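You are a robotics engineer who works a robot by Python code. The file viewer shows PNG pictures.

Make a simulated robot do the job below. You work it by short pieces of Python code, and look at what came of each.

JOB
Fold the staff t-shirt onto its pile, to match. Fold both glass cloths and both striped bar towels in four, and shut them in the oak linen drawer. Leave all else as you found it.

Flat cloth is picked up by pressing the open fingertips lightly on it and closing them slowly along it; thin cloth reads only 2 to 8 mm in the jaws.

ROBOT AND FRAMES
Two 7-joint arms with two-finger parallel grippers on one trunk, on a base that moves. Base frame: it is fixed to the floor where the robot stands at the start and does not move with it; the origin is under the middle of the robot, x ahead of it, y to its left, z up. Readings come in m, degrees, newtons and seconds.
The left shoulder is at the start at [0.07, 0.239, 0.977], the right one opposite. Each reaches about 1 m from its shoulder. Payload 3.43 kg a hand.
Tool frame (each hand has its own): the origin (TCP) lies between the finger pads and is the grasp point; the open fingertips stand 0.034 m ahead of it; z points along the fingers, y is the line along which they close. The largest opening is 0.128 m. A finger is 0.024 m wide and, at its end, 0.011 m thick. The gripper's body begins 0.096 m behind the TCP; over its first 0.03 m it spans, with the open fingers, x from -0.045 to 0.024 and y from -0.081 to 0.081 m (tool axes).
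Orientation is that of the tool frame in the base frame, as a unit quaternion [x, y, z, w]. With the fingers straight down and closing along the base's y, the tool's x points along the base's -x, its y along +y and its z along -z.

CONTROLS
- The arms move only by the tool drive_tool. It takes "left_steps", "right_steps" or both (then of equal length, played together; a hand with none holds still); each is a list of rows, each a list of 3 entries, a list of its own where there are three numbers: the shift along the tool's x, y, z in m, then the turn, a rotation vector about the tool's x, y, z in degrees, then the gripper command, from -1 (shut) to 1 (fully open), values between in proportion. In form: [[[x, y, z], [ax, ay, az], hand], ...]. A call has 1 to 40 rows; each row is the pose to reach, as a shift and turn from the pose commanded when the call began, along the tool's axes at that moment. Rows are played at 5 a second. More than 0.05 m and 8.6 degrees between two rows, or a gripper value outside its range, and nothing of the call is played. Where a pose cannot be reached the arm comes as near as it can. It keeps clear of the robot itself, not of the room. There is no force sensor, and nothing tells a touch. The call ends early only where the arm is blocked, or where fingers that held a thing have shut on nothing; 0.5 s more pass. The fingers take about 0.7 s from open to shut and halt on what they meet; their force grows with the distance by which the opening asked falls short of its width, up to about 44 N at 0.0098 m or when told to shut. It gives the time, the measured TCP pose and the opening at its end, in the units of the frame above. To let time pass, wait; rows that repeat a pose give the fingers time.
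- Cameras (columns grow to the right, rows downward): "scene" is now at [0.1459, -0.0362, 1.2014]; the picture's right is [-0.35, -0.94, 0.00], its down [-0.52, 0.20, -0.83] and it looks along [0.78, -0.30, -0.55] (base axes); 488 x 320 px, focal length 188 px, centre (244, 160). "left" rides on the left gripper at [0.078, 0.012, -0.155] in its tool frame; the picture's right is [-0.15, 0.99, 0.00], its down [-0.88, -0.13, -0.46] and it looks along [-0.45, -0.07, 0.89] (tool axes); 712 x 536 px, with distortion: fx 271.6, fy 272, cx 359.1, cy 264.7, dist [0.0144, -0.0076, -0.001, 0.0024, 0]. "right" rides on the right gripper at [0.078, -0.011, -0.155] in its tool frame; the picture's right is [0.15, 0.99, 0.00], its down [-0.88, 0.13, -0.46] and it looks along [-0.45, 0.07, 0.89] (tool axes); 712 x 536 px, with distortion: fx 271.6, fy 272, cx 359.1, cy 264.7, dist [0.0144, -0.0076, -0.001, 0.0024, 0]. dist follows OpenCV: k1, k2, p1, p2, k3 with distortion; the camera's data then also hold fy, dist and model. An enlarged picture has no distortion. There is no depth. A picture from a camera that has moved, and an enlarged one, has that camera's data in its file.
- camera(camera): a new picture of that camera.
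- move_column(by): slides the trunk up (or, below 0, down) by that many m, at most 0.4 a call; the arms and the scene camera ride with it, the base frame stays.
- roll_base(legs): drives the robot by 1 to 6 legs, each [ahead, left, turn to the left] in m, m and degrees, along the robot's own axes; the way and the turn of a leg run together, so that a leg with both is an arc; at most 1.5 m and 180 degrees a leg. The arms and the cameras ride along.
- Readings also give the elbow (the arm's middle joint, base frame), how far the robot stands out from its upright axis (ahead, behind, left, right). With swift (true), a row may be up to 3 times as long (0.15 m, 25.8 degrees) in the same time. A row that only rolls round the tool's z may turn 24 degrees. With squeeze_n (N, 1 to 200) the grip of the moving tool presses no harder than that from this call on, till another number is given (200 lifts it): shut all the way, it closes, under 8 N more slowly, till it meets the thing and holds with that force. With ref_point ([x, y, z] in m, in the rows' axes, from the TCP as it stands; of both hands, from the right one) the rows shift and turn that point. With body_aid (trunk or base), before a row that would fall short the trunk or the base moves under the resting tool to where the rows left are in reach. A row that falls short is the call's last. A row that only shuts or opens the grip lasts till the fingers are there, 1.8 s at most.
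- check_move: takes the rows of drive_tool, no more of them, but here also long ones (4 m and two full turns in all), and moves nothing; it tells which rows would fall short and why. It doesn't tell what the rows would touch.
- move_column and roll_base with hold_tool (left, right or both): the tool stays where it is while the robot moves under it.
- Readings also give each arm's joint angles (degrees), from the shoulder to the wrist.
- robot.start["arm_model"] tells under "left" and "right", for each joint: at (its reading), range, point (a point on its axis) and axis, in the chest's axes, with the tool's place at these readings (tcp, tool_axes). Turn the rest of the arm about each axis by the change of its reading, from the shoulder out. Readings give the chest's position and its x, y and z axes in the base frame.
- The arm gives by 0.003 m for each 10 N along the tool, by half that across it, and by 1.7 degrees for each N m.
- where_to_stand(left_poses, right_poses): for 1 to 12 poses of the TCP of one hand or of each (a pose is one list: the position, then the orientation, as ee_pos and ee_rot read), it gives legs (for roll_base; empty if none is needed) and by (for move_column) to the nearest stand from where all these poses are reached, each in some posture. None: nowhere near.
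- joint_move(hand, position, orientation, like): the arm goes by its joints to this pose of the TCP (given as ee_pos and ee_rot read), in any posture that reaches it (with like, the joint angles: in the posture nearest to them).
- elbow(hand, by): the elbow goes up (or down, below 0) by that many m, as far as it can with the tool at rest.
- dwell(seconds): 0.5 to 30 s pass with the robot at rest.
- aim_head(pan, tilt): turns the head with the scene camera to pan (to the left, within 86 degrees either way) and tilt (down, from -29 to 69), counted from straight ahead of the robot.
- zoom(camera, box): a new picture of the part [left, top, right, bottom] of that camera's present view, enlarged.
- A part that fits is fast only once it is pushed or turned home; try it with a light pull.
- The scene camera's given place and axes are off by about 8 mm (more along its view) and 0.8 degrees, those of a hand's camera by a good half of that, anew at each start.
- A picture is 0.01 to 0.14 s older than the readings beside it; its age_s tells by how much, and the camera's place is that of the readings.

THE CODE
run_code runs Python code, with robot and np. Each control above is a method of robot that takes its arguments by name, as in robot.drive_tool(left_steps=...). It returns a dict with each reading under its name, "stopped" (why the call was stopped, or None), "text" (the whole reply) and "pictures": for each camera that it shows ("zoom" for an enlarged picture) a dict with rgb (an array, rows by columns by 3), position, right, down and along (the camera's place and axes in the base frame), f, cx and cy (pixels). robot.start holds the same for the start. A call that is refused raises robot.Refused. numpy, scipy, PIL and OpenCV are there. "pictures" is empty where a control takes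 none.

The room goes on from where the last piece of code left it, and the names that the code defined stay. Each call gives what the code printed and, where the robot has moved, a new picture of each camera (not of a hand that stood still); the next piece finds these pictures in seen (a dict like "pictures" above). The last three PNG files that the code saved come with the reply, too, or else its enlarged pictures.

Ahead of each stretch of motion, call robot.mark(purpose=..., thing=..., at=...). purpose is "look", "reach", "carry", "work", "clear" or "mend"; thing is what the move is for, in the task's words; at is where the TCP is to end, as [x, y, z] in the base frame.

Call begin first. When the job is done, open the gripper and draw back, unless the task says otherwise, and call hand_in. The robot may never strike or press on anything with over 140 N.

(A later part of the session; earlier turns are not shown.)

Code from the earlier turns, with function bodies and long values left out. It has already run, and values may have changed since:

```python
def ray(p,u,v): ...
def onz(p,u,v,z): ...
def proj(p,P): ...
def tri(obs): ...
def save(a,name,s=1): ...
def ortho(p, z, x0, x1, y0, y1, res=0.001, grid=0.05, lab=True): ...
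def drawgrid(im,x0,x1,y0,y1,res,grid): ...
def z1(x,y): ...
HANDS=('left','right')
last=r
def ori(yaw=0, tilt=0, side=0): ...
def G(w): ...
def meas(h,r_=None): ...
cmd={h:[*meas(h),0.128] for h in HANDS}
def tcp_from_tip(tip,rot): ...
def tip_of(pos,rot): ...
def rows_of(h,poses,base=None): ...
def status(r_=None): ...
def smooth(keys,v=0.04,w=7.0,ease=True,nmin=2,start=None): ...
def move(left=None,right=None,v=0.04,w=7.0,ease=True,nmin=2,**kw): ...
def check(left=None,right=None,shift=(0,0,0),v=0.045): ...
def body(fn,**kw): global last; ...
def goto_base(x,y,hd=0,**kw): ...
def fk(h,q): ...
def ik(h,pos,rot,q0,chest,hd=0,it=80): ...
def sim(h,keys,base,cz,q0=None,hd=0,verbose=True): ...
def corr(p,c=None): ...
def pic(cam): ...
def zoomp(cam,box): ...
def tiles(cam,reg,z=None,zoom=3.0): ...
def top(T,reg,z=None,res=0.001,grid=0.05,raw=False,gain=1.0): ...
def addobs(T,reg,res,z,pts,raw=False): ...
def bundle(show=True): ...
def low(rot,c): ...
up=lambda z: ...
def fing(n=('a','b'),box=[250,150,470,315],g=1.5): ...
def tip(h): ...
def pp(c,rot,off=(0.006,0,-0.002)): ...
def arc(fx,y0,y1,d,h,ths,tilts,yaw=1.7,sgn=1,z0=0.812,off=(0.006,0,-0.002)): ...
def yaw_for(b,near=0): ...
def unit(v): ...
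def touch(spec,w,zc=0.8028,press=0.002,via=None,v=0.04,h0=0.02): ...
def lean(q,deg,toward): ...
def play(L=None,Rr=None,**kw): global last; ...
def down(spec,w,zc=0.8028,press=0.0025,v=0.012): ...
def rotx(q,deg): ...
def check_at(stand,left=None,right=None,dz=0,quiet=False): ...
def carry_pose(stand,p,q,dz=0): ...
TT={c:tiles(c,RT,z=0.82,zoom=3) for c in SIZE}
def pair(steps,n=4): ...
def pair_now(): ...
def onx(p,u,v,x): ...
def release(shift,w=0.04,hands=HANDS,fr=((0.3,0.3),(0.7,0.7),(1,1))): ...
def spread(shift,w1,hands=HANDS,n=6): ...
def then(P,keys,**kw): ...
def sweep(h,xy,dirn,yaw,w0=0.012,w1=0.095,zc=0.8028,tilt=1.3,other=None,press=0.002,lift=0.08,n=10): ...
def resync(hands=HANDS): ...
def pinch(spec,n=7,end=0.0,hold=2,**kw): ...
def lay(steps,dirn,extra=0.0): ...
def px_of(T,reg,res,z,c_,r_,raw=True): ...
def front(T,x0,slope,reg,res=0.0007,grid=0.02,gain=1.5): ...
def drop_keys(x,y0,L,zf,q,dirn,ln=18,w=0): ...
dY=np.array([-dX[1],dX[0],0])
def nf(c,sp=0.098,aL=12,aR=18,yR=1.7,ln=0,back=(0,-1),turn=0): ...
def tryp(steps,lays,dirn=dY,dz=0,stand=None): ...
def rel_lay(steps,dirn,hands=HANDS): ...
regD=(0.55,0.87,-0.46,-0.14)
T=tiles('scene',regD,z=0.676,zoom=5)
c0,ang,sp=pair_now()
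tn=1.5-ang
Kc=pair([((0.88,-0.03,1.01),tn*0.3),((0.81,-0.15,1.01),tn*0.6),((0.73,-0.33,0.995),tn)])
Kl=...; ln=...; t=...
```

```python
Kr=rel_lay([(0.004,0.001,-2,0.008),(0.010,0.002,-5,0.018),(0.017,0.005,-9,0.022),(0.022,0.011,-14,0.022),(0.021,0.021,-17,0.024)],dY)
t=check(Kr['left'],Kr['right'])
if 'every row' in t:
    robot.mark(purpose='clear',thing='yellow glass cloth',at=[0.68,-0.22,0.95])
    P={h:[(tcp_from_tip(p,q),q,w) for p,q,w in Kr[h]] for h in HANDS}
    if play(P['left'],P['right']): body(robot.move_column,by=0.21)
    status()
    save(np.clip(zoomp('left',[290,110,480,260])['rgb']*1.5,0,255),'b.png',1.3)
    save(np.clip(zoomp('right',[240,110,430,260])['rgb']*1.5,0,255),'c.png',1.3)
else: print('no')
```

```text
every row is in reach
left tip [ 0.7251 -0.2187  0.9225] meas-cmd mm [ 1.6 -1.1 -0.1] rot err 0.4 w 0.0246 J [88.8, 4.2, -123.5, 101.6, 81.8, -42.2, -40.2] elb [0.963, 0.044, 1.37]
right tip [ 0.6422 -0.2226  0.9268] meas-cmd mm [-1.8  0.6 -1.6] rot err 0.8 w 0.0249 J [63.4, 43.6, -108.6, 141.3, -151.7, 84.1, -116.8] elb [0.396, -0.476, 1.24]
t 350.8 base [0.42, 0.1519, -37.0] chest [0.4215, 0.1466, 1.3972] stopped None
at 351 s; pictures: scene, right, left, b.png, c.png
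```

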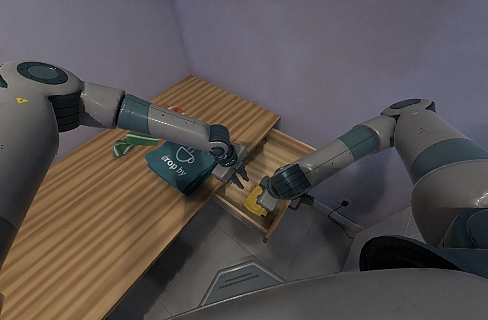

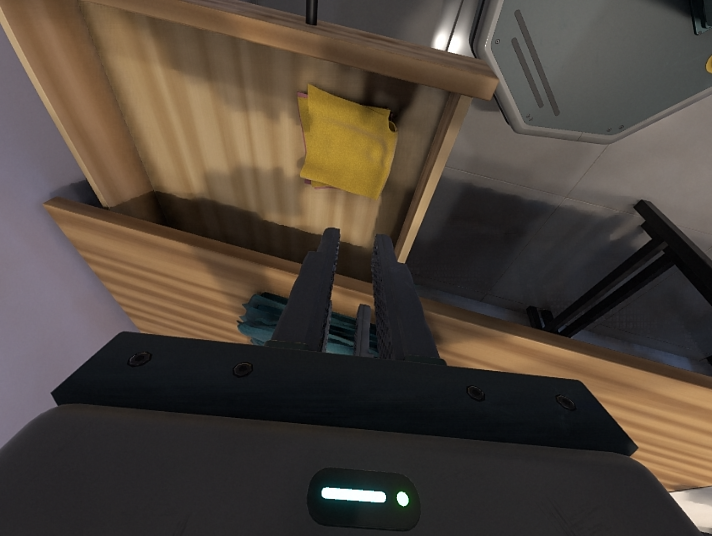

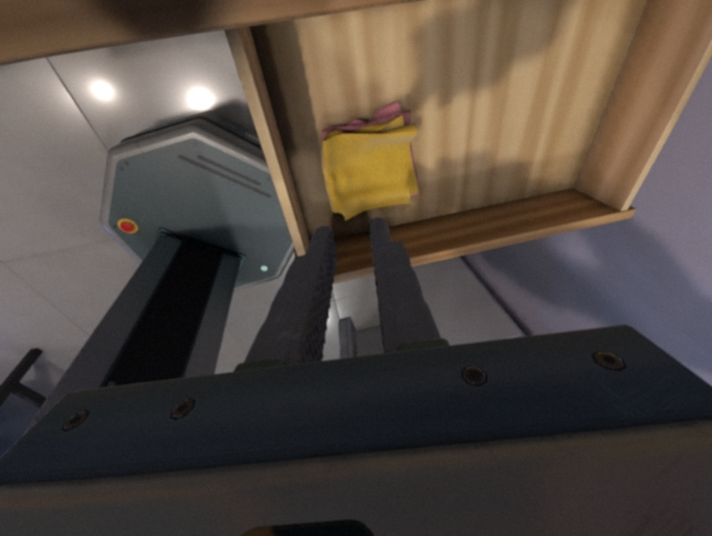

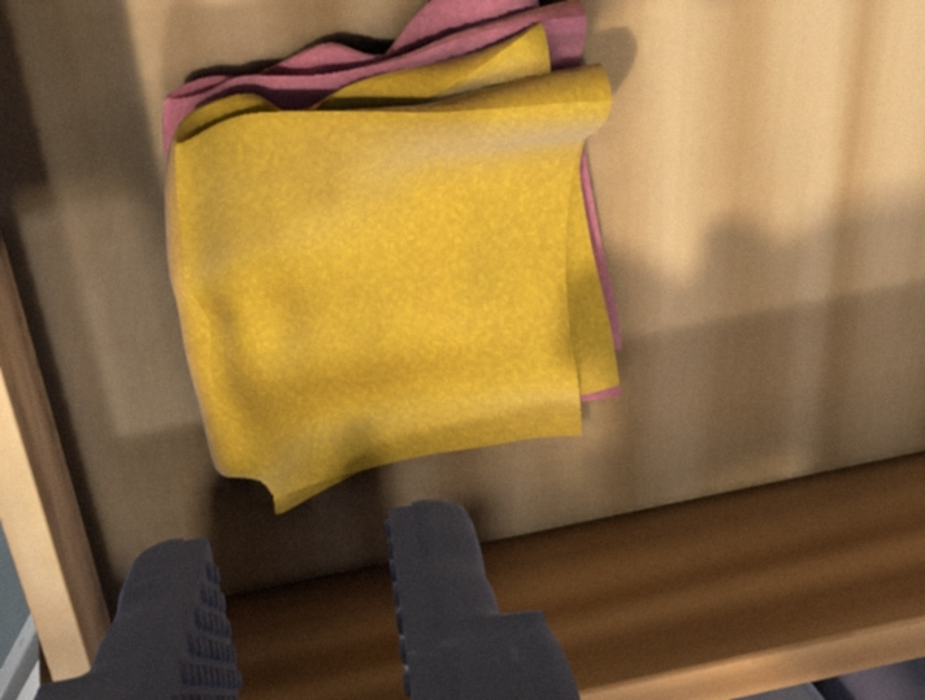

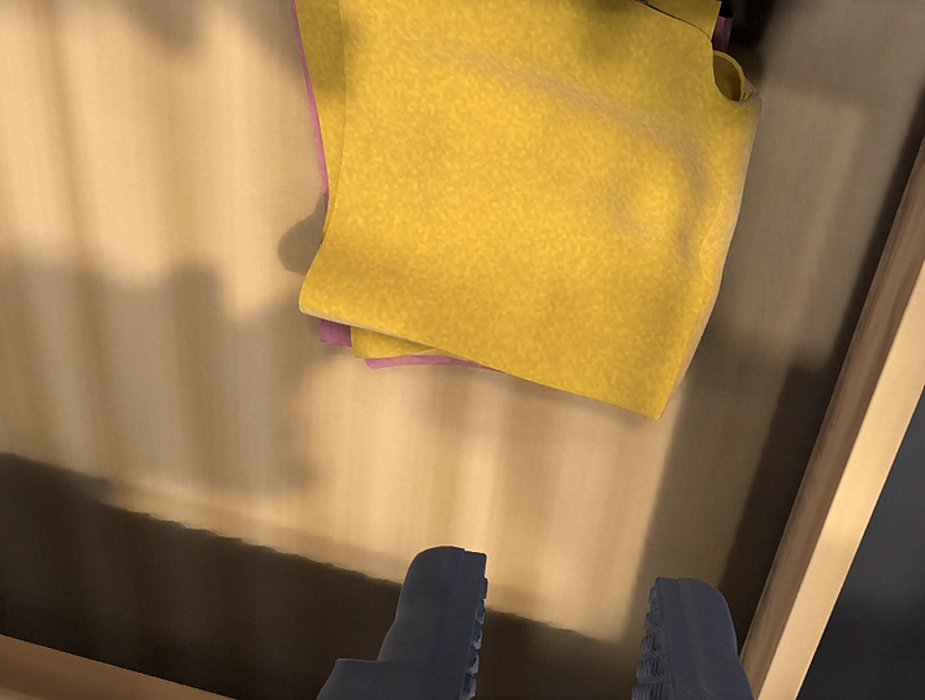

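```python
print(type(TT), len(TT))
regT=(1.17,1.58,-0.50,0.08)
if isinstance(TT,dict):
    for i,(k,v) in enumerate(TT.items()):
        print(k,len(v),v[0]['position']); save(top(v,regT,z=0.81,res=0.0005,grid=0.05,gain=1.5),'abc'[i%3]+'.png')
else:
    print(TT[0]['position'],TT[0]['cam']); save(top(TT,regT,z=0.81,res=0.0005,grid=0.05,gain=1.5),'a.png')
```

```text
<class 'dict'> 3
scene 2 [ 0.6937 -0.1713  1.5725]
left 10 [ 1.3466 -0.0971  1.216 ]
right 5 [ 1.1532 -0.2283  1.2177]
at 351 s; pictures: a.png, b.png, c.png
```

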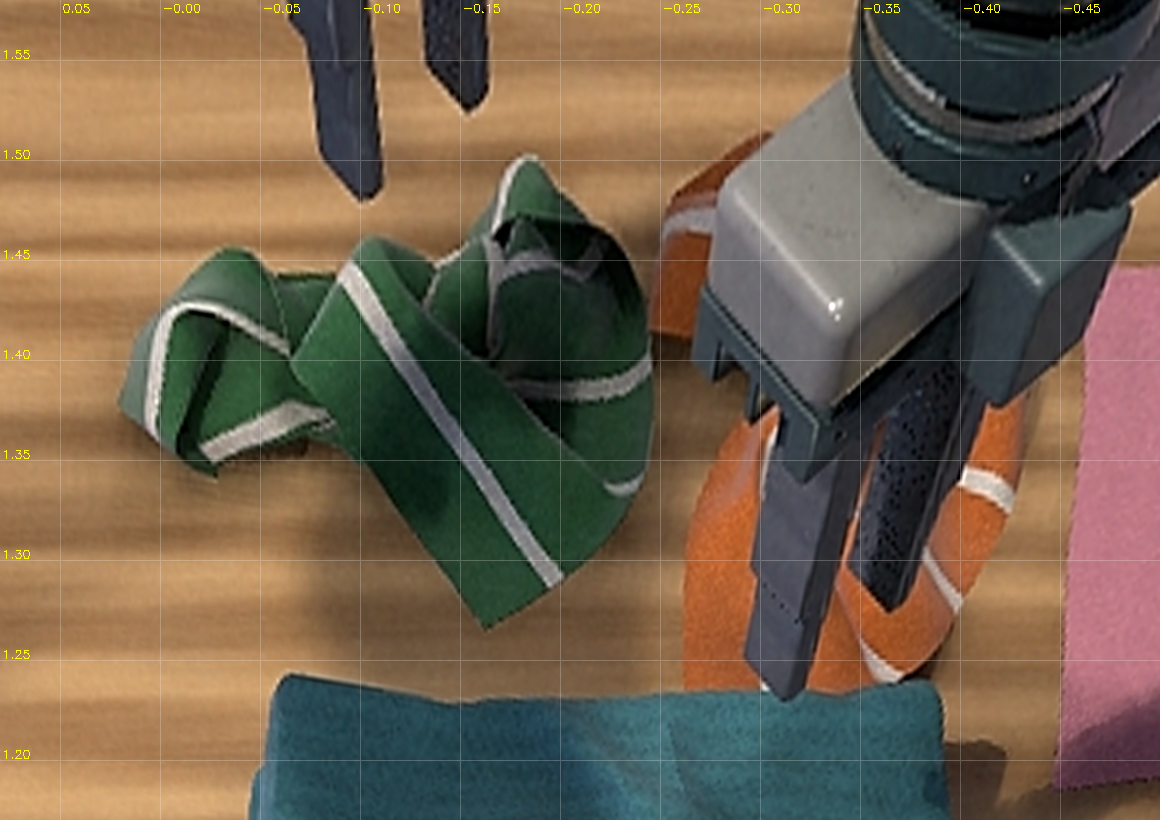

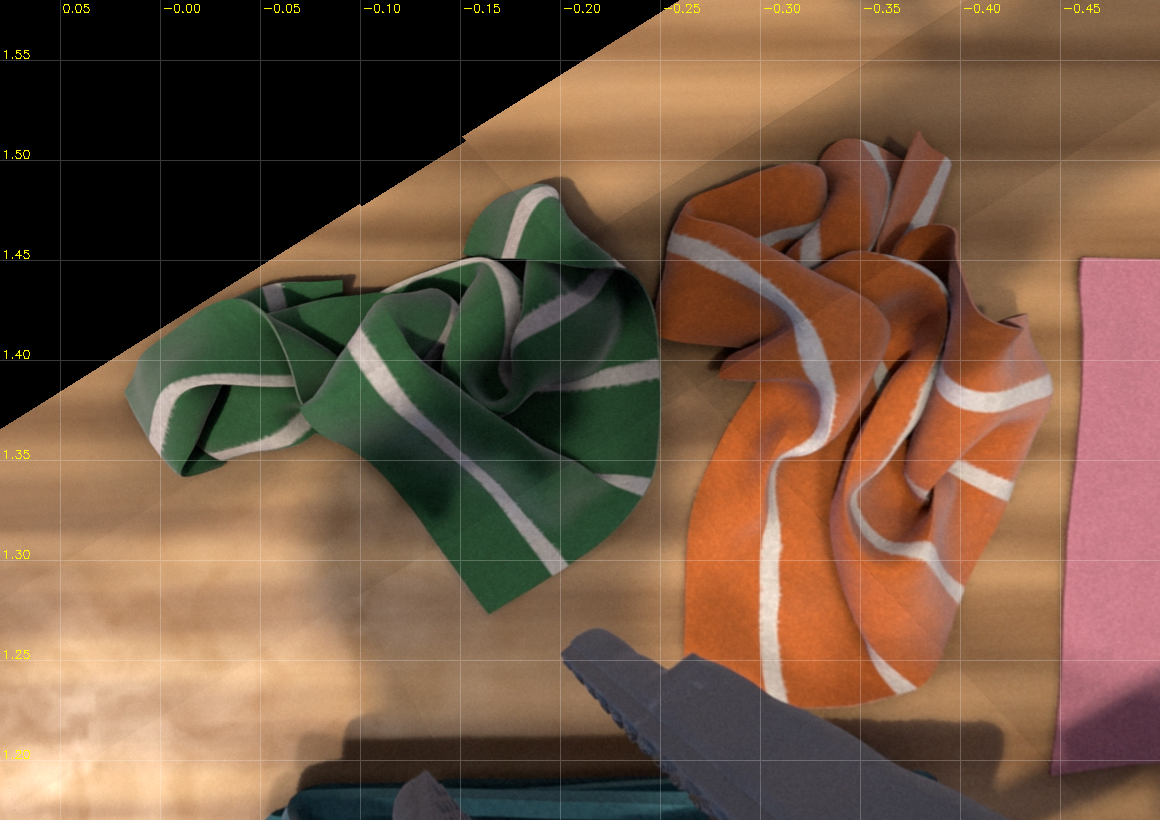

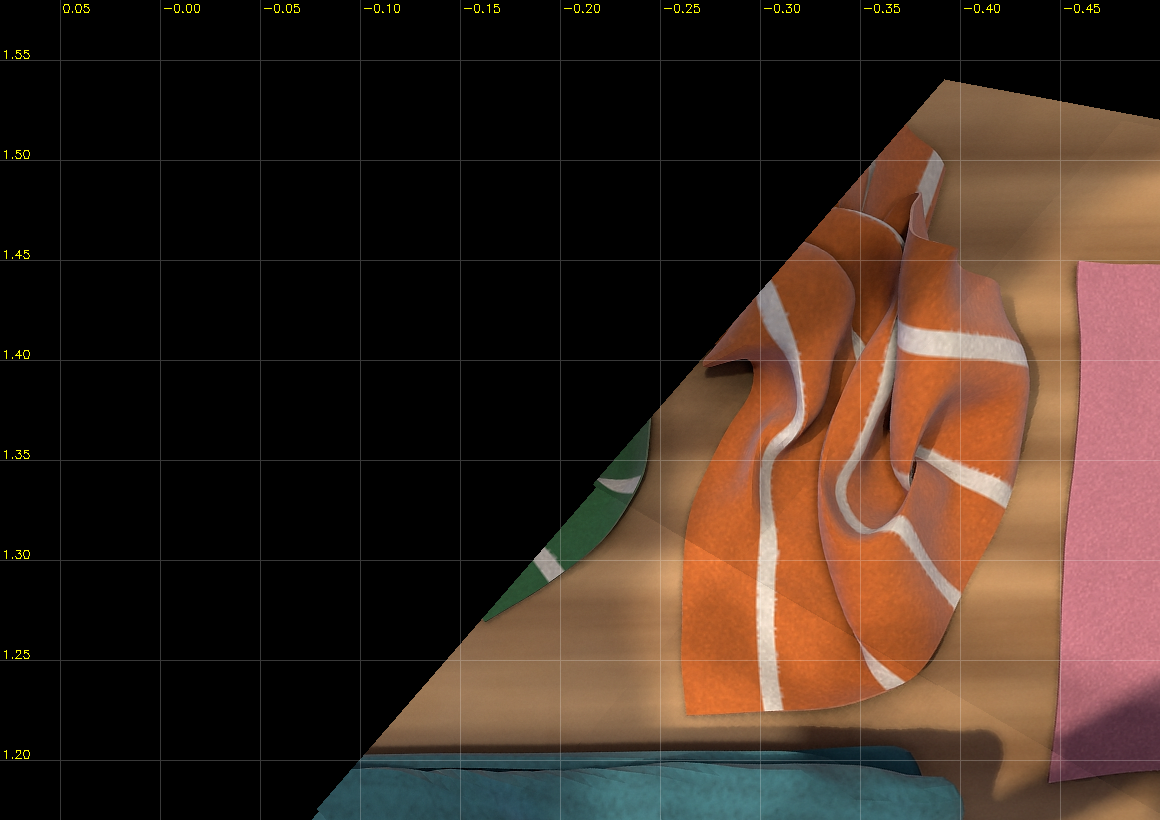

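```python
g1=(np.array([1.293,-0.168,0.802]),lean(ori(-232.3),0,(1,0)))
for st,dz in [((0.64,0.10,-25),-0.1),((0.68,0.10,-30),-0.1),((0.68,0.10,-30),0),((0.70,0.10,-35),-0.1),((0.66,0.08,-15),-0.1)]:
  for tl in (0,15):
    g2=(np.array([1.45,-0.165,0.82]),lean(ori(-90),tl,(1,0)))
    print(st,dz,tl,check_at(st,[(g2[0]+up(0.1),g2[1]),g2],[(g1[0]+up(0.1),g1[1]),g1],dz=dz,quiet=True)[:230])
```

```text
(0.64, 0.1, -25) -0.1 0 left hand would fall short: row 1, 2 (row 1: the arm is stretched; short by 0.035 m and 5.0 degrees; no clear posture reaches the last pose from here; it does with the base 0.1 m ahead and 0.0 to the left and the trunk moved by -0
(0.64, 0.1, -25) -0.1 15 right hand would fall short: row 1, 2 (row 1: joint 3, 7 at its end (1 is at the shoulder); short by 0.185 m and 55.0 degrees; another posture of the arm reaches the last pose; with body_aid the robot looks for a place from which 
(0.68, 0.1, -30) -0.1 0 right hand would fall short: row 1, 2 (row 1: joint 3, 7 at its end (1 is at the shoulder); short by 0.174 m and 55.0 degrees; another posture of the arm reaches the last pose; with body_aid the robot looks for a place from which 
(0.68, 0.1, -30) -0.1 15 right hand would fall short: row 1, 2 (row 1: joint 3, 7 at its end (1 is at the shoulder); short by 0.174 m and 55.0 degrees; another posture of the arm reaches the last pose; with body_aid the robot looks for a place from which 
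(0.68, 0.1, -30) 0 0 left hand would fall short: row 2 (row 2: the arm is stretched; short by 0.08 m and 0.0 degrees; the last pose is in reach with the trunk moved by -0.1 m; with body_aid the robot looks for a place from which the rows are in reach)
(0.68, 0.1, -30) 0 15 right hand would fall short: row 1, 2 (row 1: joint 3, 7 at its end (1 is at the shoulder); short by 0.166 m and 53.0 degrees; the last pose is in reach with the trunk moved by -0.1 m; with body_aid the robot looks for a place fro
(0.7, 0.1, -35) -0.1 0 right hand would fall short: row 1, 2 (row 1: joint 3, 7 at its end (1 is at the shoulder); short by 0.177 m and 56.0 degrees; another posture of the arm reaches the last pose; with body_aid the robot looks for a place from which 
(0.7, 0.1, -35) -0.1 15 right hand would fall short: row 1, 2 (row 1: joint 3, 7 at its end (1 is at the shoulder); short by 0.177 m and 56.0 degrees; another posture of the arm reaches the last pose; with body_aid the robot looks for a place from which 
(0.66, 0.08, -15) -0.1 0 left hand would fall short: row 1, 2 (row 1: the arm is stretched; short by 0.05 m and 9.0 degrees; no clear posture reaches the last pose from here; it does with the base 0.1 m ahead and 0.0 to the left and the trunk moved by -0.
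(0.66, 0.08, -15) -0.1 15 left hand would fall short: row 2 (row 2: the arm is stretched; short by 0.036 m and 0.0 degrees; the last pose is in reach with the trunk moved by -0.05 m; with body_aid the robot looks for a place from which the rows are in reac
at 351 s; pictures: scene
```

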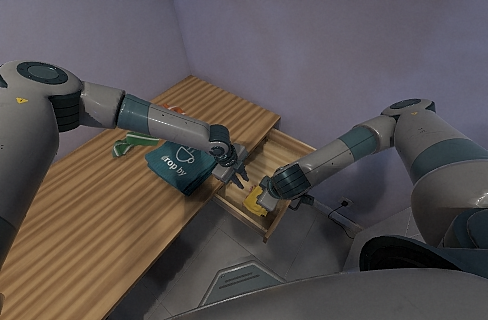

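```python
for st,dz in [((0.68,0.10,-30),-0.1),((0.68,0.10,-30),-0.15),((0.70,0.10,-25),-0.12)]:
  for tl in (0,12):
    g2=(np.array([1.45,-0.165,0.82]),lean(ori(-90),tl,(1,0)))
    KL=[((1.2,0.0,1.0),ori(-130)),((1.38,-0.08,0.97),lean(ori(-75),10,(1,0))),(g2[0]+up(0.05),g2[1]),g2]
    KR=[((1.1,-0.25,1.0),ori(-90)),((1.22,-0.24,0.98),ori(-190)),(g1[0]+up(0.05),g1[1]),g1]
    print(st,dz,tl,check_at(st,KL,KR,dz=dz,quiet=True)[:230])
```

```text
(0.68, 0.1, -30) -0.1 0 right hand would fall short: row 2, 3, 4 (row 2: joint 7 at its end (1 is at the shoulder); short by 0.058 m and 125.0 degrees; another posture of the arm reaches the last pose; with body_aid the robot looks for a place from which
(0.68, 0.1, -30) -0.1 12 right hand would fall short: row 2, 3, 4 (row 2: joint 7 at its end (1 is at the shoulder); short by 0.058 m and 125.0 degrees; another posture of the arm reaches the last pose; with body_aid the robot looks for a place from which
(0.68, 0.1, -30) -0.15 0 right hand would fall short: row 2, 3, 4 (row 2: joint 7 at its end (1 is at the shoulder); short by 0.059 m and 125.0 degrees; another posture of the arm reaches the last pose; with body_aid the robot looks for a place from which
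(0.68, 0.1, -30) -0.15 12 right hand would fall short: row 2, 3, 4 (row 2: joint 7 at its end (1 is at the shoulder); short by 0.059 m and 125.0 degrees; another posture of the arm reaches the last pose; with body_aid the robot looks for a place from which
(0.7, 0.1, -25) -0.12 0 right hand would fall short: row 2, 3, 4 (row 2: joint 7 at its end (1 is at the shoulder); short by 0.056 m and 119.0 degrees; another posture of the arm reaches the last pose; with body_aid the robot looks for a place from which
(0.7, 0.1, -25) -0.12 12 right hand would fall short: row 2, 3, 4 (row 2: joint 7 at its end (1 is at the shoulder); short by 0.056 m and 119.0 degrees; another posture of the arm reaches the last pose; with body_aid the robot looks for a place from which
at 351 s; pictures: scene
```

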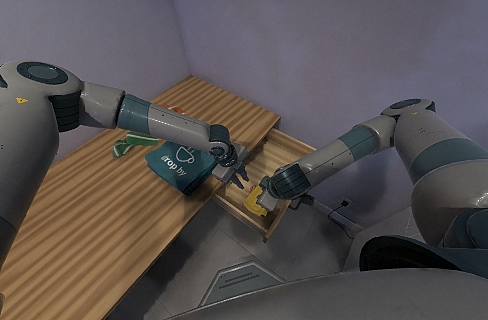

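```python
_rows_of=rows_of
def rows_of(h,P):
    rows=_rows_of(h,P); prev=np.zeros(3)
    for r in rows:
        v=np.array(r[1],float); n=np.linalg.norm(v)
        if n>1e-6:
            alt=v*(n-360)/n
            if np.linalg.norm(alt-prev)<np.linalg.norm(v-prev): v=alt
        r[1]=[float(x) for x in v]; prev=v
    return rows
for st,dz in [((0.68,0.10,-30),-0.1),((0.70,0.10,-25),-0.12)]:
  for tl in (0,12):
    g2=(np.array([1.45,-0.165,0.82]),lean(ori(-90),tl,(1,0)))
    KL=[((1.2,0.0,1.0),ori(-130)),((1.38,-0.08,0.97),lean(ori(-75),10,(1,0))),(g2[0]+up(0.05),g2[1]),g2]
    KR=[((1.1,-0.25,1.0),ori(-90)),((1.22,-0.24,0.98),ori(-190)),(g1[0]+up(0.05),g1[1]),g1]
    print(st,dz,tl,check_at(st,KL,KR,dz=dz,quiet=True)[:230])
o=sim('right',KR,(0.68,0.10),1.297,hd=-30); o=sim('left',KL,(0.68,0.10),1.297,hd=-30)
```

```text
(0.68, 0.1, -30) -0.1 0 every row is in reach
(0.68, 0.1, -30) -0.1 12 every row is in reach
(0.7, 0.1, -25) -0.12 0 every row is in reach
(0.7, 0.1, -25) -0.12 12 every row is in reach
right [ 1.1  -0.25  1.  ] err 0.000 [ 78.  29. -79. 112. -98.  99. -39.] elb [ 0.87 -0.49  1.22]
right [ 1.22 -0.24  0.98] err 0.000 [  77.   16.  -78.   86. -103.   98.   49.] elb [ 0.94 -0.42  1.21]
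right [ 1.293 -0.168  0.852] err 0.000 [  67.   -1.  -78.   62. -116.   89.   82.] elb [ 0.99 -0.31  1.14]
right [ 1.293 -0.168  0.802] err 0.000 [  64.   -2.  -80.   56. -117.   84.   80.] elb [ 0.98 -0.3   1.12]
left [1.2 0.  1. ] err 0.000 [ 112.   35. -124.  122.   95.  -63.  -19.] elb [1.28 0.29 1.42]
left [ 1.38 -0.08  0.97] err 0.000 [ 104.   27. -123.   90.   93.  -64.   17.] elb [1.28 0.22 1.38]
left [ 1.45  -0.165  0.87 ] err 0.000 [  89.   12. -120.   57.   94.  -61.  -13.] elb [1.26 0.11 1.27]
left [ 1.45  -0.165  0.82 ] err 0.000 [  83.   11. -118.   51.   91.  -59.  -15.] elb [1.25 0.11 1.23]
at 351 s; pictures: scene
```

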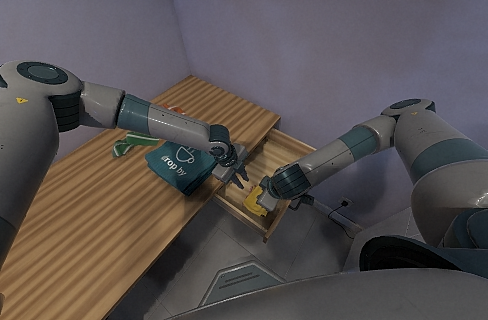

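```python
S=(0.68,0.10,-30)
hl=carry_pose(S,(1.43,-0.10,0.945),lean(ori(-88),4,(1,0)),dz=-0.1); hr=carry_pose(S,(1.245,-0.20,0.945),ori(-232),dz=-0.1)
print(hl[0],hr[0])
KL=[((0.85,-0.12,1.0),ori(-160),0.035),((1.02,-0.09,1.04),ori(-125),0.04),(hl[0],hl[1],0.04)]
KR=[((0.72,-0.27,1.0),ori(-60),0.035),((0.84,-0.25,1.04),ori(-150),0.04),(hr[0],hr[1],0.04)]
t=check(KL,KR)
if 'every row' in t:
    robot.mark(purpose='reach',thing='green bar towel',at=[1.43,-0.10,0.98])
    if move(left=KL,right=KR,v=0.04,w=8):
        goto_base(*S); body(robot.move_column,by=-0.1)
    status()
```

```text
[ 1.14  -0.138  1.045] [ 0.9442 -0.2147  1.045 ]
every row is in reach
left tip [ 1.4311 -0.099   0.9463] meas-cmd mm [ 1.6  0.8 -0.3] rot err 0.5 w 0.0407 J [99.2, 22.5, -122.6, 70.1, 105.0, -65.3, -14.8] elb [1.278, 0.188, 1.345]
right tip [ 1.2422 -0.1969  0.9455] meas-cmd mm [-2.7  3.3 -0.5] rot err 0.7 w 0.0379 J [71.0, 8.2, -72.6, 81.7, -111.9, 100.9, 90.0] elb [0.956, -0.375, 1.167]
t 363.6 base [0.6766, 0.0993, -29.9] chest [0.6839, 0.0962, 1.2968] stopped None
at 364 s; pictures: scene, right, left
```

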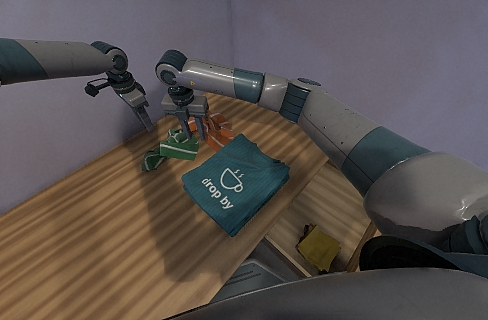

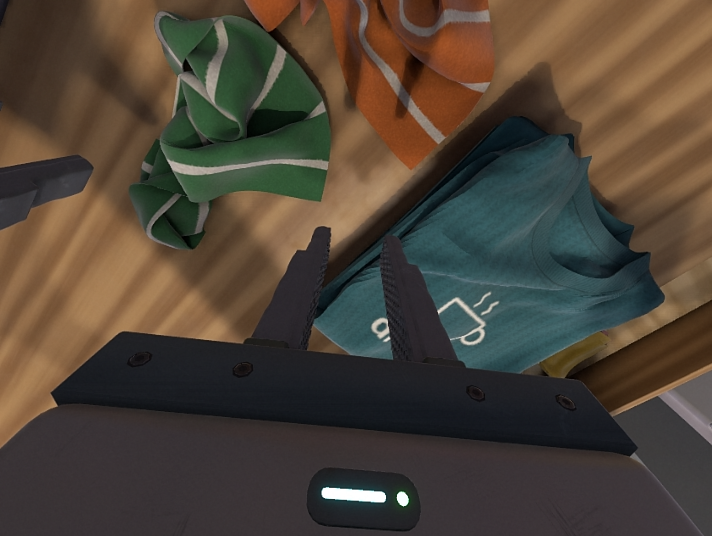

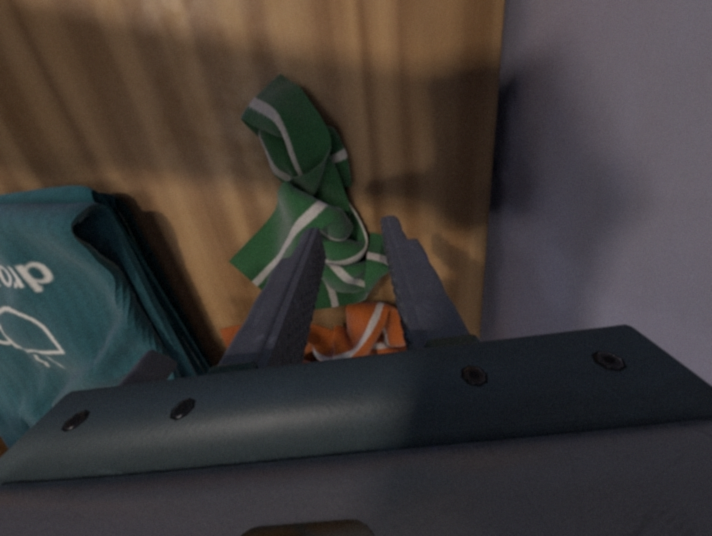

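```python
zr=zoomp('right',[130,0,290,120]); zl=zoomp('left',[290,190,450,320])
p=pic('scene'); uv=proj(corr(p),[[1.44,-0.17,0.83]])[0]; print(uv)
zs=zoomp('scene',[uv[0]-40,uv[1]-22,uv[0]+40,uv[1]+30])
save(np.clip(zr['rgb']*2.0,0,255),'a.png',1.4); save(np.clip(zl['rgb']*2.0,0,255),'b.png',1.4); save(np.clip(zs['rgb']*2.0,0,255),'c.png',2)
```

```text
[171.9695 135.1754]
at 364 s; pictures: a.png, b.png, c.png
```

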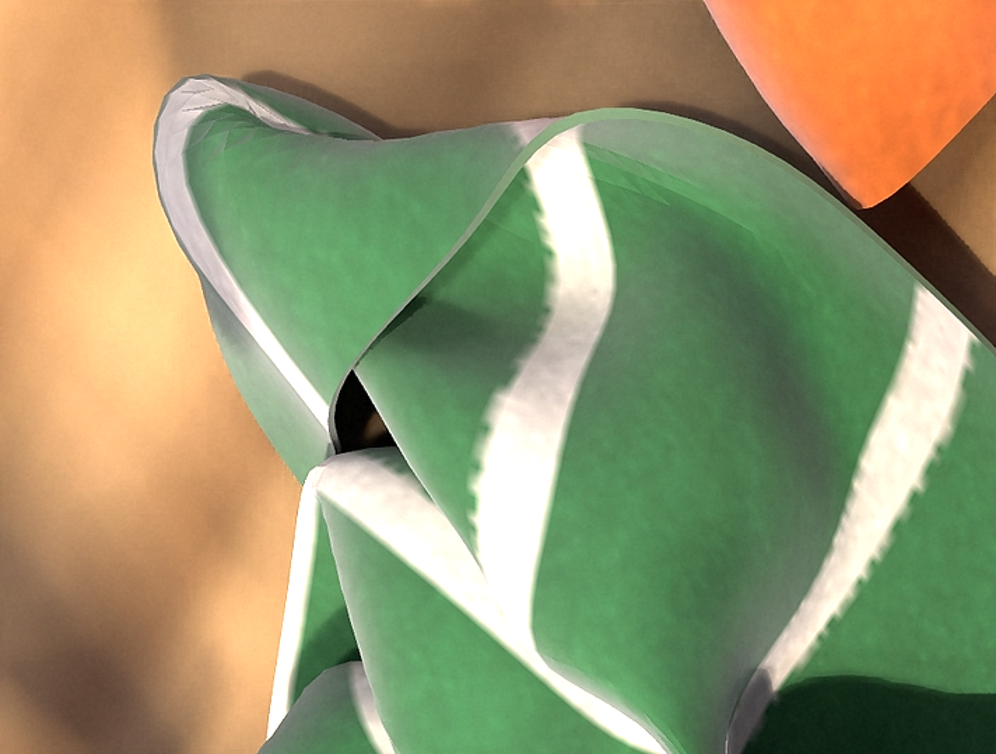

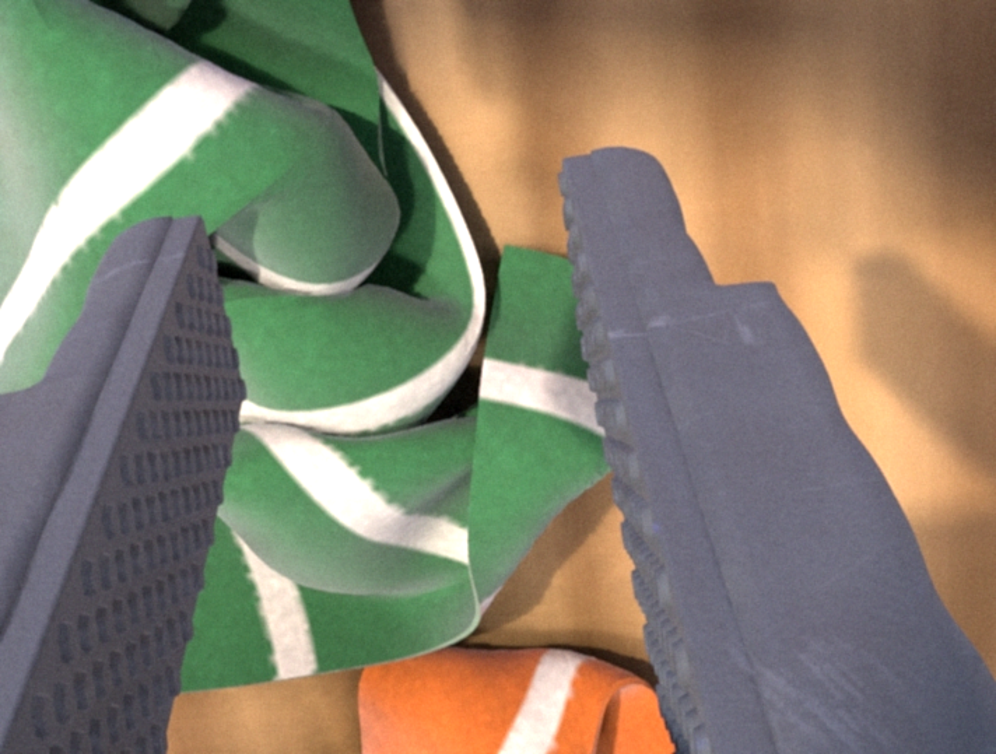

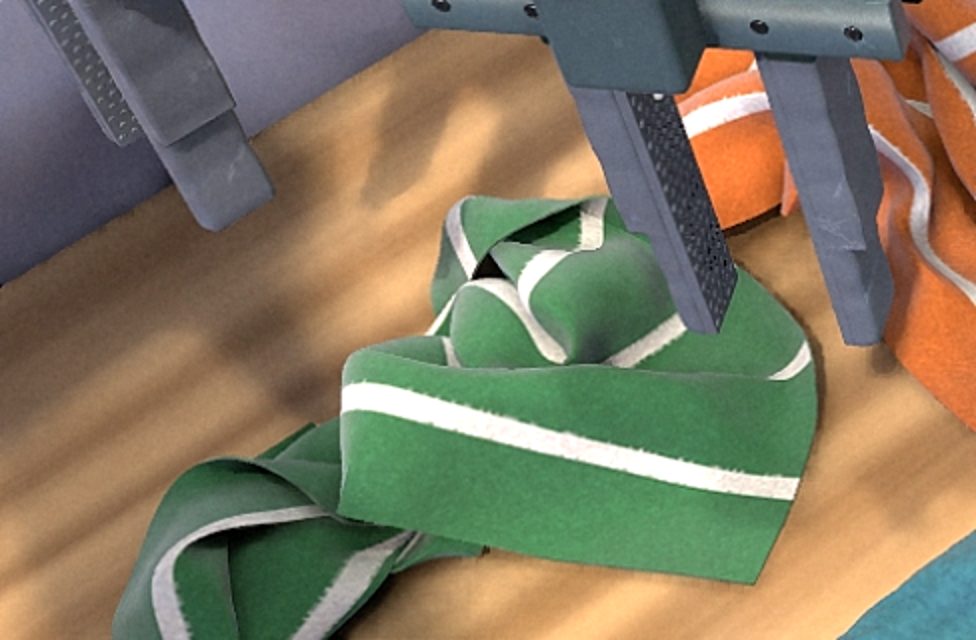

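```python
cl,cr,cs=corr(zl),corr(zr),corr(zs)
L_=lambda u,v:(cl,u/1.4,v/1.4); R_=lambda u,v:(cr,u/1.4,v/1.4); S_=lambda u,v:(cs,u/2,v/2)
print('stripe4 edge',tri([L_(467,545),R_(553,135),S_(594,202)]))
print('stripe5 edge',tri([L_(481,380),R_(333,430),S_(473,270)]))
print('corner on z',[onz(cl,505/1.4,245/1.4,z) for z in (0.802,0.81,0.82)])
print('corner',tri([L_(505,245),S_(447,318)]),tri([L_(505,245),R_(305,490)]))
print('hump',tri([R_(195,85),S_(467,202)]))
print('hump L',[onz(cl,600/1.4,420/1.4,z) for z in (0.81,0.82,0.83)])
print('inner fold',tri([L_(482,300),R_(312,478),S_(457,293)]))
regT=(1.22,1.53,-0.30,0.04)
TR=tiles('right',regT,z=0.803,zoom=3); save(top(TR,regT,z=0.803,res=0.0004,grid=0.02,gain=1.8),'a.png')
TL=tiles('left',regT,z=0.803,zoom=3); save(top(TL,regT,z=0.803,res=0.0004,grid=0.02,gain=1.8),'b.png')
```

```text
stripe4 edge (array([ 1.4422, -0.2176,  0.8261]), [21.45685165649419, 19.67986025319468, 5.009664868308173])
stripe5 edge (array([ 1.4453, -0.1679,  0.831 ]), [4.909275376508725, 1.3748945347993495, 1.564283349721634])
corner on z [array([ 1.4557, -0.1519,  0.802 ]), array([ 1.4551, -0.1489,  0.81  ]), array([ 1.4543, -0.1452,  0.82  ])]
corner (array([ 1.4556, -0.1517,  0.8054]), [3.610886726466365, 1.4019278655515226]) (array([ 1.4556, -0.1504,  0.8065]), [1.0035936829852365, 1.7623669761620284])
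hump (array([ 1.4838, -0.1872,  0.8236]), [3.521146114384283, 0.7813168452687519])
hump L [array([ 1.4722, -0.1931,  0.81  ]), array([ 1.4709, -0.1879,  0.82  ]), array([ 1.4696, -0.1828,  0.83  ])]
inner fold (array([ 1.4486, -0.1573,  0.821 ]), [4.203810888305262, 2.410483612209488, 1.749295816837413])
at 364 s; pictures: a.png, b.png
```

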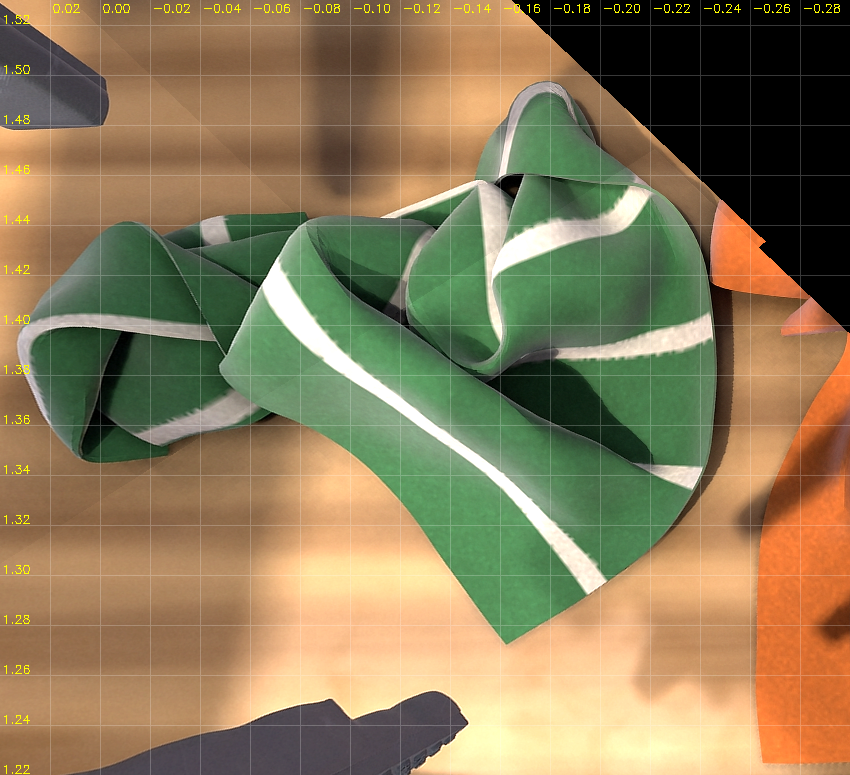

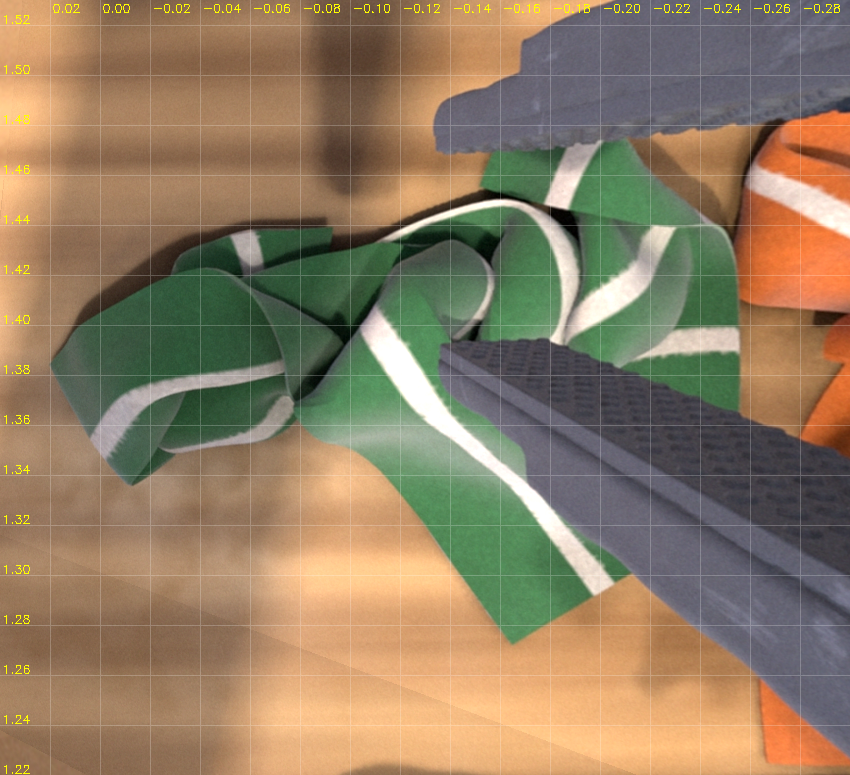

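```python
C1=np.array([1.272,-0.162,0]); e_=unit([0.53,-0.85,0]); n_=np.array([-e_[1],e_[0],0]); print(n_)
qg=ori(np.degrees(np.arctan2(n_[1],n_[0]))-270)
cg=C1+0.018*e_+0.0165*n_
eR=meas('right')[0]-cmd['right'][0]
KL=[((1.38,0.05,0.97),ori(-100),0.04),((1.30,0.22,1.0),ori(-110),0.04)]
KR=[((cg[0]-0.01,cg[1]-0.005,0.88),qg,0.04),((cg[0]-eR[0],cg[1]-eR[1],0.835),qg,0.04)]
t=check(KL,KR)
if 'every row' in t:
    robot.mark(purpose='reach',thing='green bar towel',at=[float(cg[0]),float(cg[1]),0.836])
    move(left=KL,right=KR,v=0.035)
    eR=meas('right')[0]-cmd['right'][0]; print(eR)
    down({'right':(cg[:2]-eR[:2],qg)},0.04,zc=0.8020,press=0.0028)
    fing(n=(None,'b'))
```

```text
[0.8486 0.5291 0.    ]
every row is in reach
[-0.0019  0.002  -0.0023]
right give mm 2.6 tip [ 1.2957 -0.1683  0.8018] w 0.0406
at 368 s; pictures: scene, right, left, b.png
```

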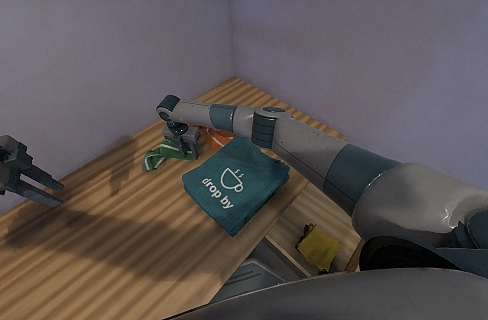

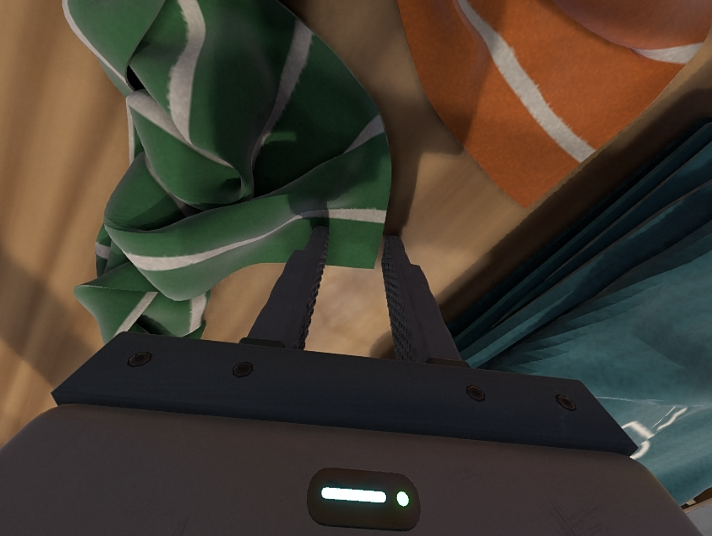

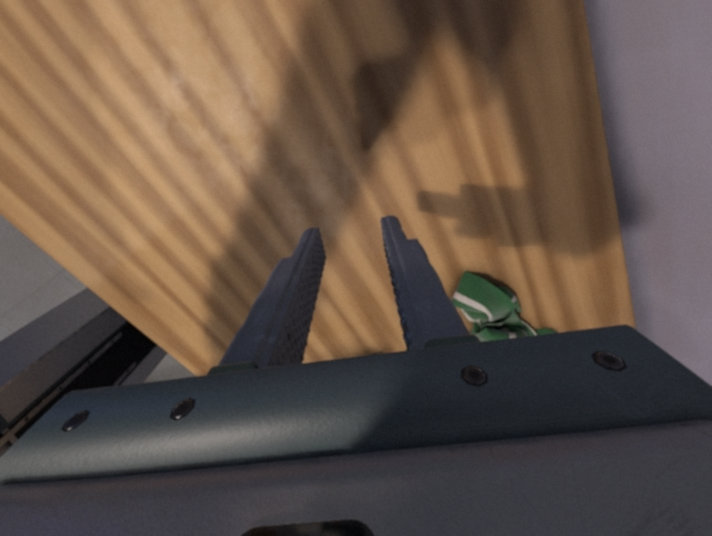

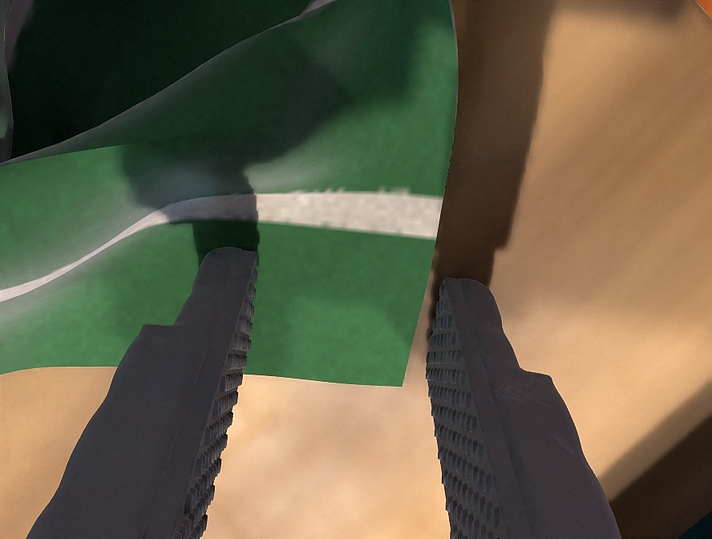

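```python
def edge_pinch(h,n_in,rows=7,tilt=1.0,frac=1.0):
    """close with the outer finger standing still; n_in points from the edge into the cloth"""
    t0=tip(h); q=cmd[h][1]; w=cmd[h][2]; q1=lean(q,tilt,n_in) if tilt else q
    P=[(tcp_from_tip(t0-np.array(n_in)*frac*(w/2-0.001)*(i+1)/rows+up(0.00012*(i+1)),q1),q1,w*(rows-1-i)/rows) for i in range(rows)]
    P.append((P[-1][0]+up(0.0012),q1,0))
    return P
P=edge_pinch('right',n_); play(None,P); status(); fing(n=(None,'b'))
```

```text
left tip [1.3001 0.2198 1.0002] meas-cmd mm [ 0.4 -0.3  0.2] rot err 0.6 w 0.0407 J [112.0, 71.3, -121.0, 120.8, 91.1, -78.1, -32.1] elb [1.195, 0.534, 1.343]
right tip [ 1.2796 -0.1785  0.8017] meas-cmd mm [-1.7  2.4 -1.8] rot err 0.7 w 0.0024 J [63.0, 0.9, -77.9, 62.1, -119.6, 86.0, 86.4] elb [0.964, -0.316, 1.109]
t 370.2 base [0.6766, 0.0993, -29.9] chest [0.6837, 0.0982, 1.2971] stopped None
at 370 s; pictures: scene, right, b.png
```

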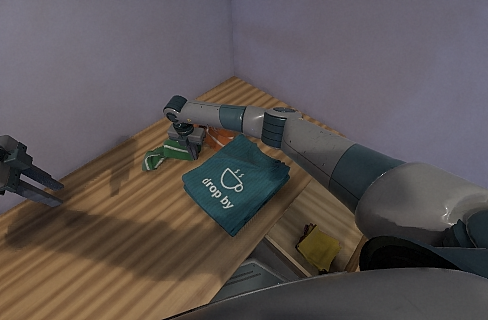

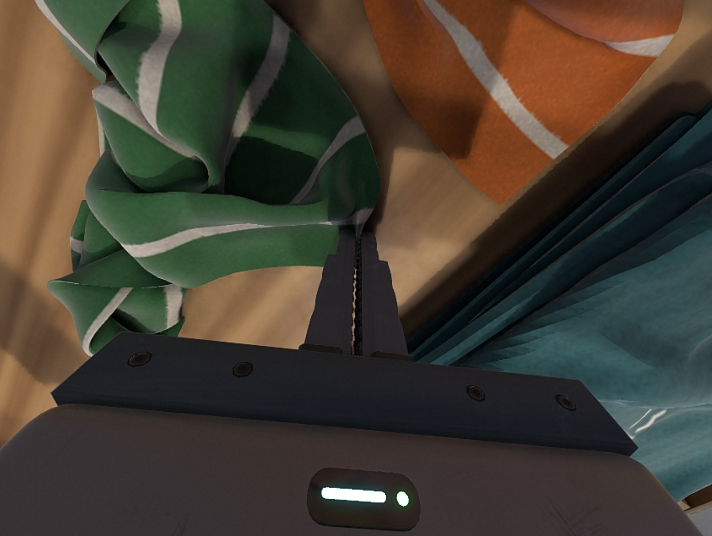

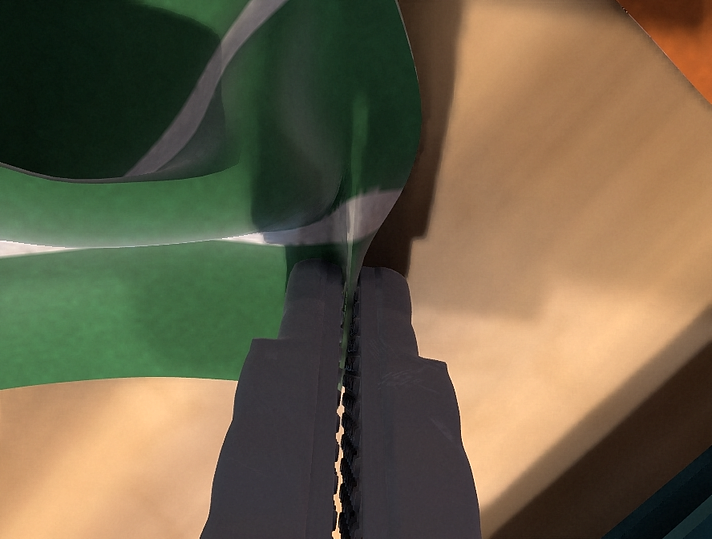

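```python
S=(0.58,0.25,0)
hl=carry_pose(S,(1.12,0.42,1.12),ori(-70,50),dz=0.15)
qr=lean(ori(-88),22,(1,0))
hr=carry_pose(S,(1.22,0.19,1.40),qr,dz=0.15); print(hl[0],hr[0])
KR=[((1.29,-0.17,0.90),ori(-225),0),((1.29,-0.17,1.08),lean(ori(-175),10,(1,-0.4)),0),(hr[0],hr[1],0)]
KL=[((1.28,0.20,0.99),ori(-108,10),0.04),((1.25,0.16,0.98),ori(-104,30),0.04),(hl[0],hl[1],0.04)]
t=check(KL,KR)
o=sim('right',[k[:2] for k in KR],(0.6766,0.0993),1.297,hd=-30); o=sim('left',[k[:2] for k in KL],(0.6766,0.0993),1.297,hd=-30)
```

```text
[ 1.2295 -0.0225  0.97  ] [ 1.2015 -0.2717  1.25  ]
every row is in reach
right [ 1.29 -0.17  0.9 ] err 0.000 [  71.    0.  -78.   65. -112.   93.   77.] elb [ 0.99 -0.32  1.17]
right [ 1.29 -0.17  1.08] err 0.000 [  87.    5.  -79.   81. -103.   96.   39.] elb [ 0.99 -0.36  1.29]
right [ 1.202 -0.272  1.25 ] err 0.000 [106.  23. -80. 102. -94.  99. -14.] elb [ 0.89 -0.46  1.42]
left [1.28 0.2  0.99] err 0.000 [ 107.   75. -118.  122.   94.  -70.  -34.] elb [1.18 0.56 1.32]
left [1.25 0.16 0.98] err 0.000 [ 100.   82. -115.  123.  102.  -52.  -42.] elb [1.15 0.59 1.3 ]
left [ 1.229 -0.023  0.97 ] err 0.000 [  88.   65. -115.  121.   99.  -20.  -30.] elb [1.23 0.49 1.28]
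at 370 s; pictures: scene
```

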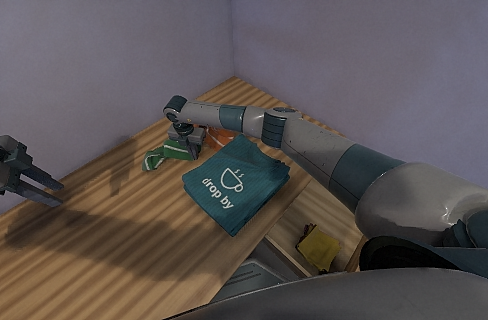

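```python
S=(0.58,0.20,0)
hl=carry_pose(S,(1.08,0.53,1.13),ori(-62,50),dz=0.15)
qr=lean(ori(-118),22,(1,-0.58))
KR=[((1.29,-0.17,0.90),ori(-225),0),((1.31,-0.155,1.08),lean(ori(-175),10,(1,-0.4)),0),((1.31,-0.14,1.25),qr,0)]
KL=[((1.28,0.20,0.99),ori(-106,10),0.04),((1.27,0.17,0.985),ori(-100,30),0.04),(hl[0],hl[1],0.04)]
print(hl[0])
t=check(KL,KR)
if 'every row' in t:
    robot.mark(purpose='carry',thing='green bar towel',at=[1.24,0.30,1.43])
    if move(left=KL,right=KR,v=0.035,w=7.5):
        body(robot.move_column,by=0.15); print(last['right_gripper_width'])
    status()
```

```text
[1.2745 0.1361 0.98  ]
every row is in reach
0.0024
left tip [1.276  0.1356 1.1297] meas-cmd mm [ 0.7 -1.4  0.7] rot err 0.5 w 0.0407 J [97.5, 86.5, -122.1, 119.8, 121.0, -29.3, -57.2] elb [1.121, 0.611, 1.437]
right tip [ 1.3077 -0.1339  1.3974] meas-cmd mm [-3.5  6.2 -1.9] rot err 0.5 w 0.0024 J [104.3, -0.2, -77.6, 80.1, -100.5, 100.7, -13.9] elb [0.992, -0.323, 1.56]
t 378.4 base [0.6766, 0.0993, -29.9] chest [0.6846, 0.0988, 1.4473] stopped None
at 378 s; pictures: scene, right, left
```

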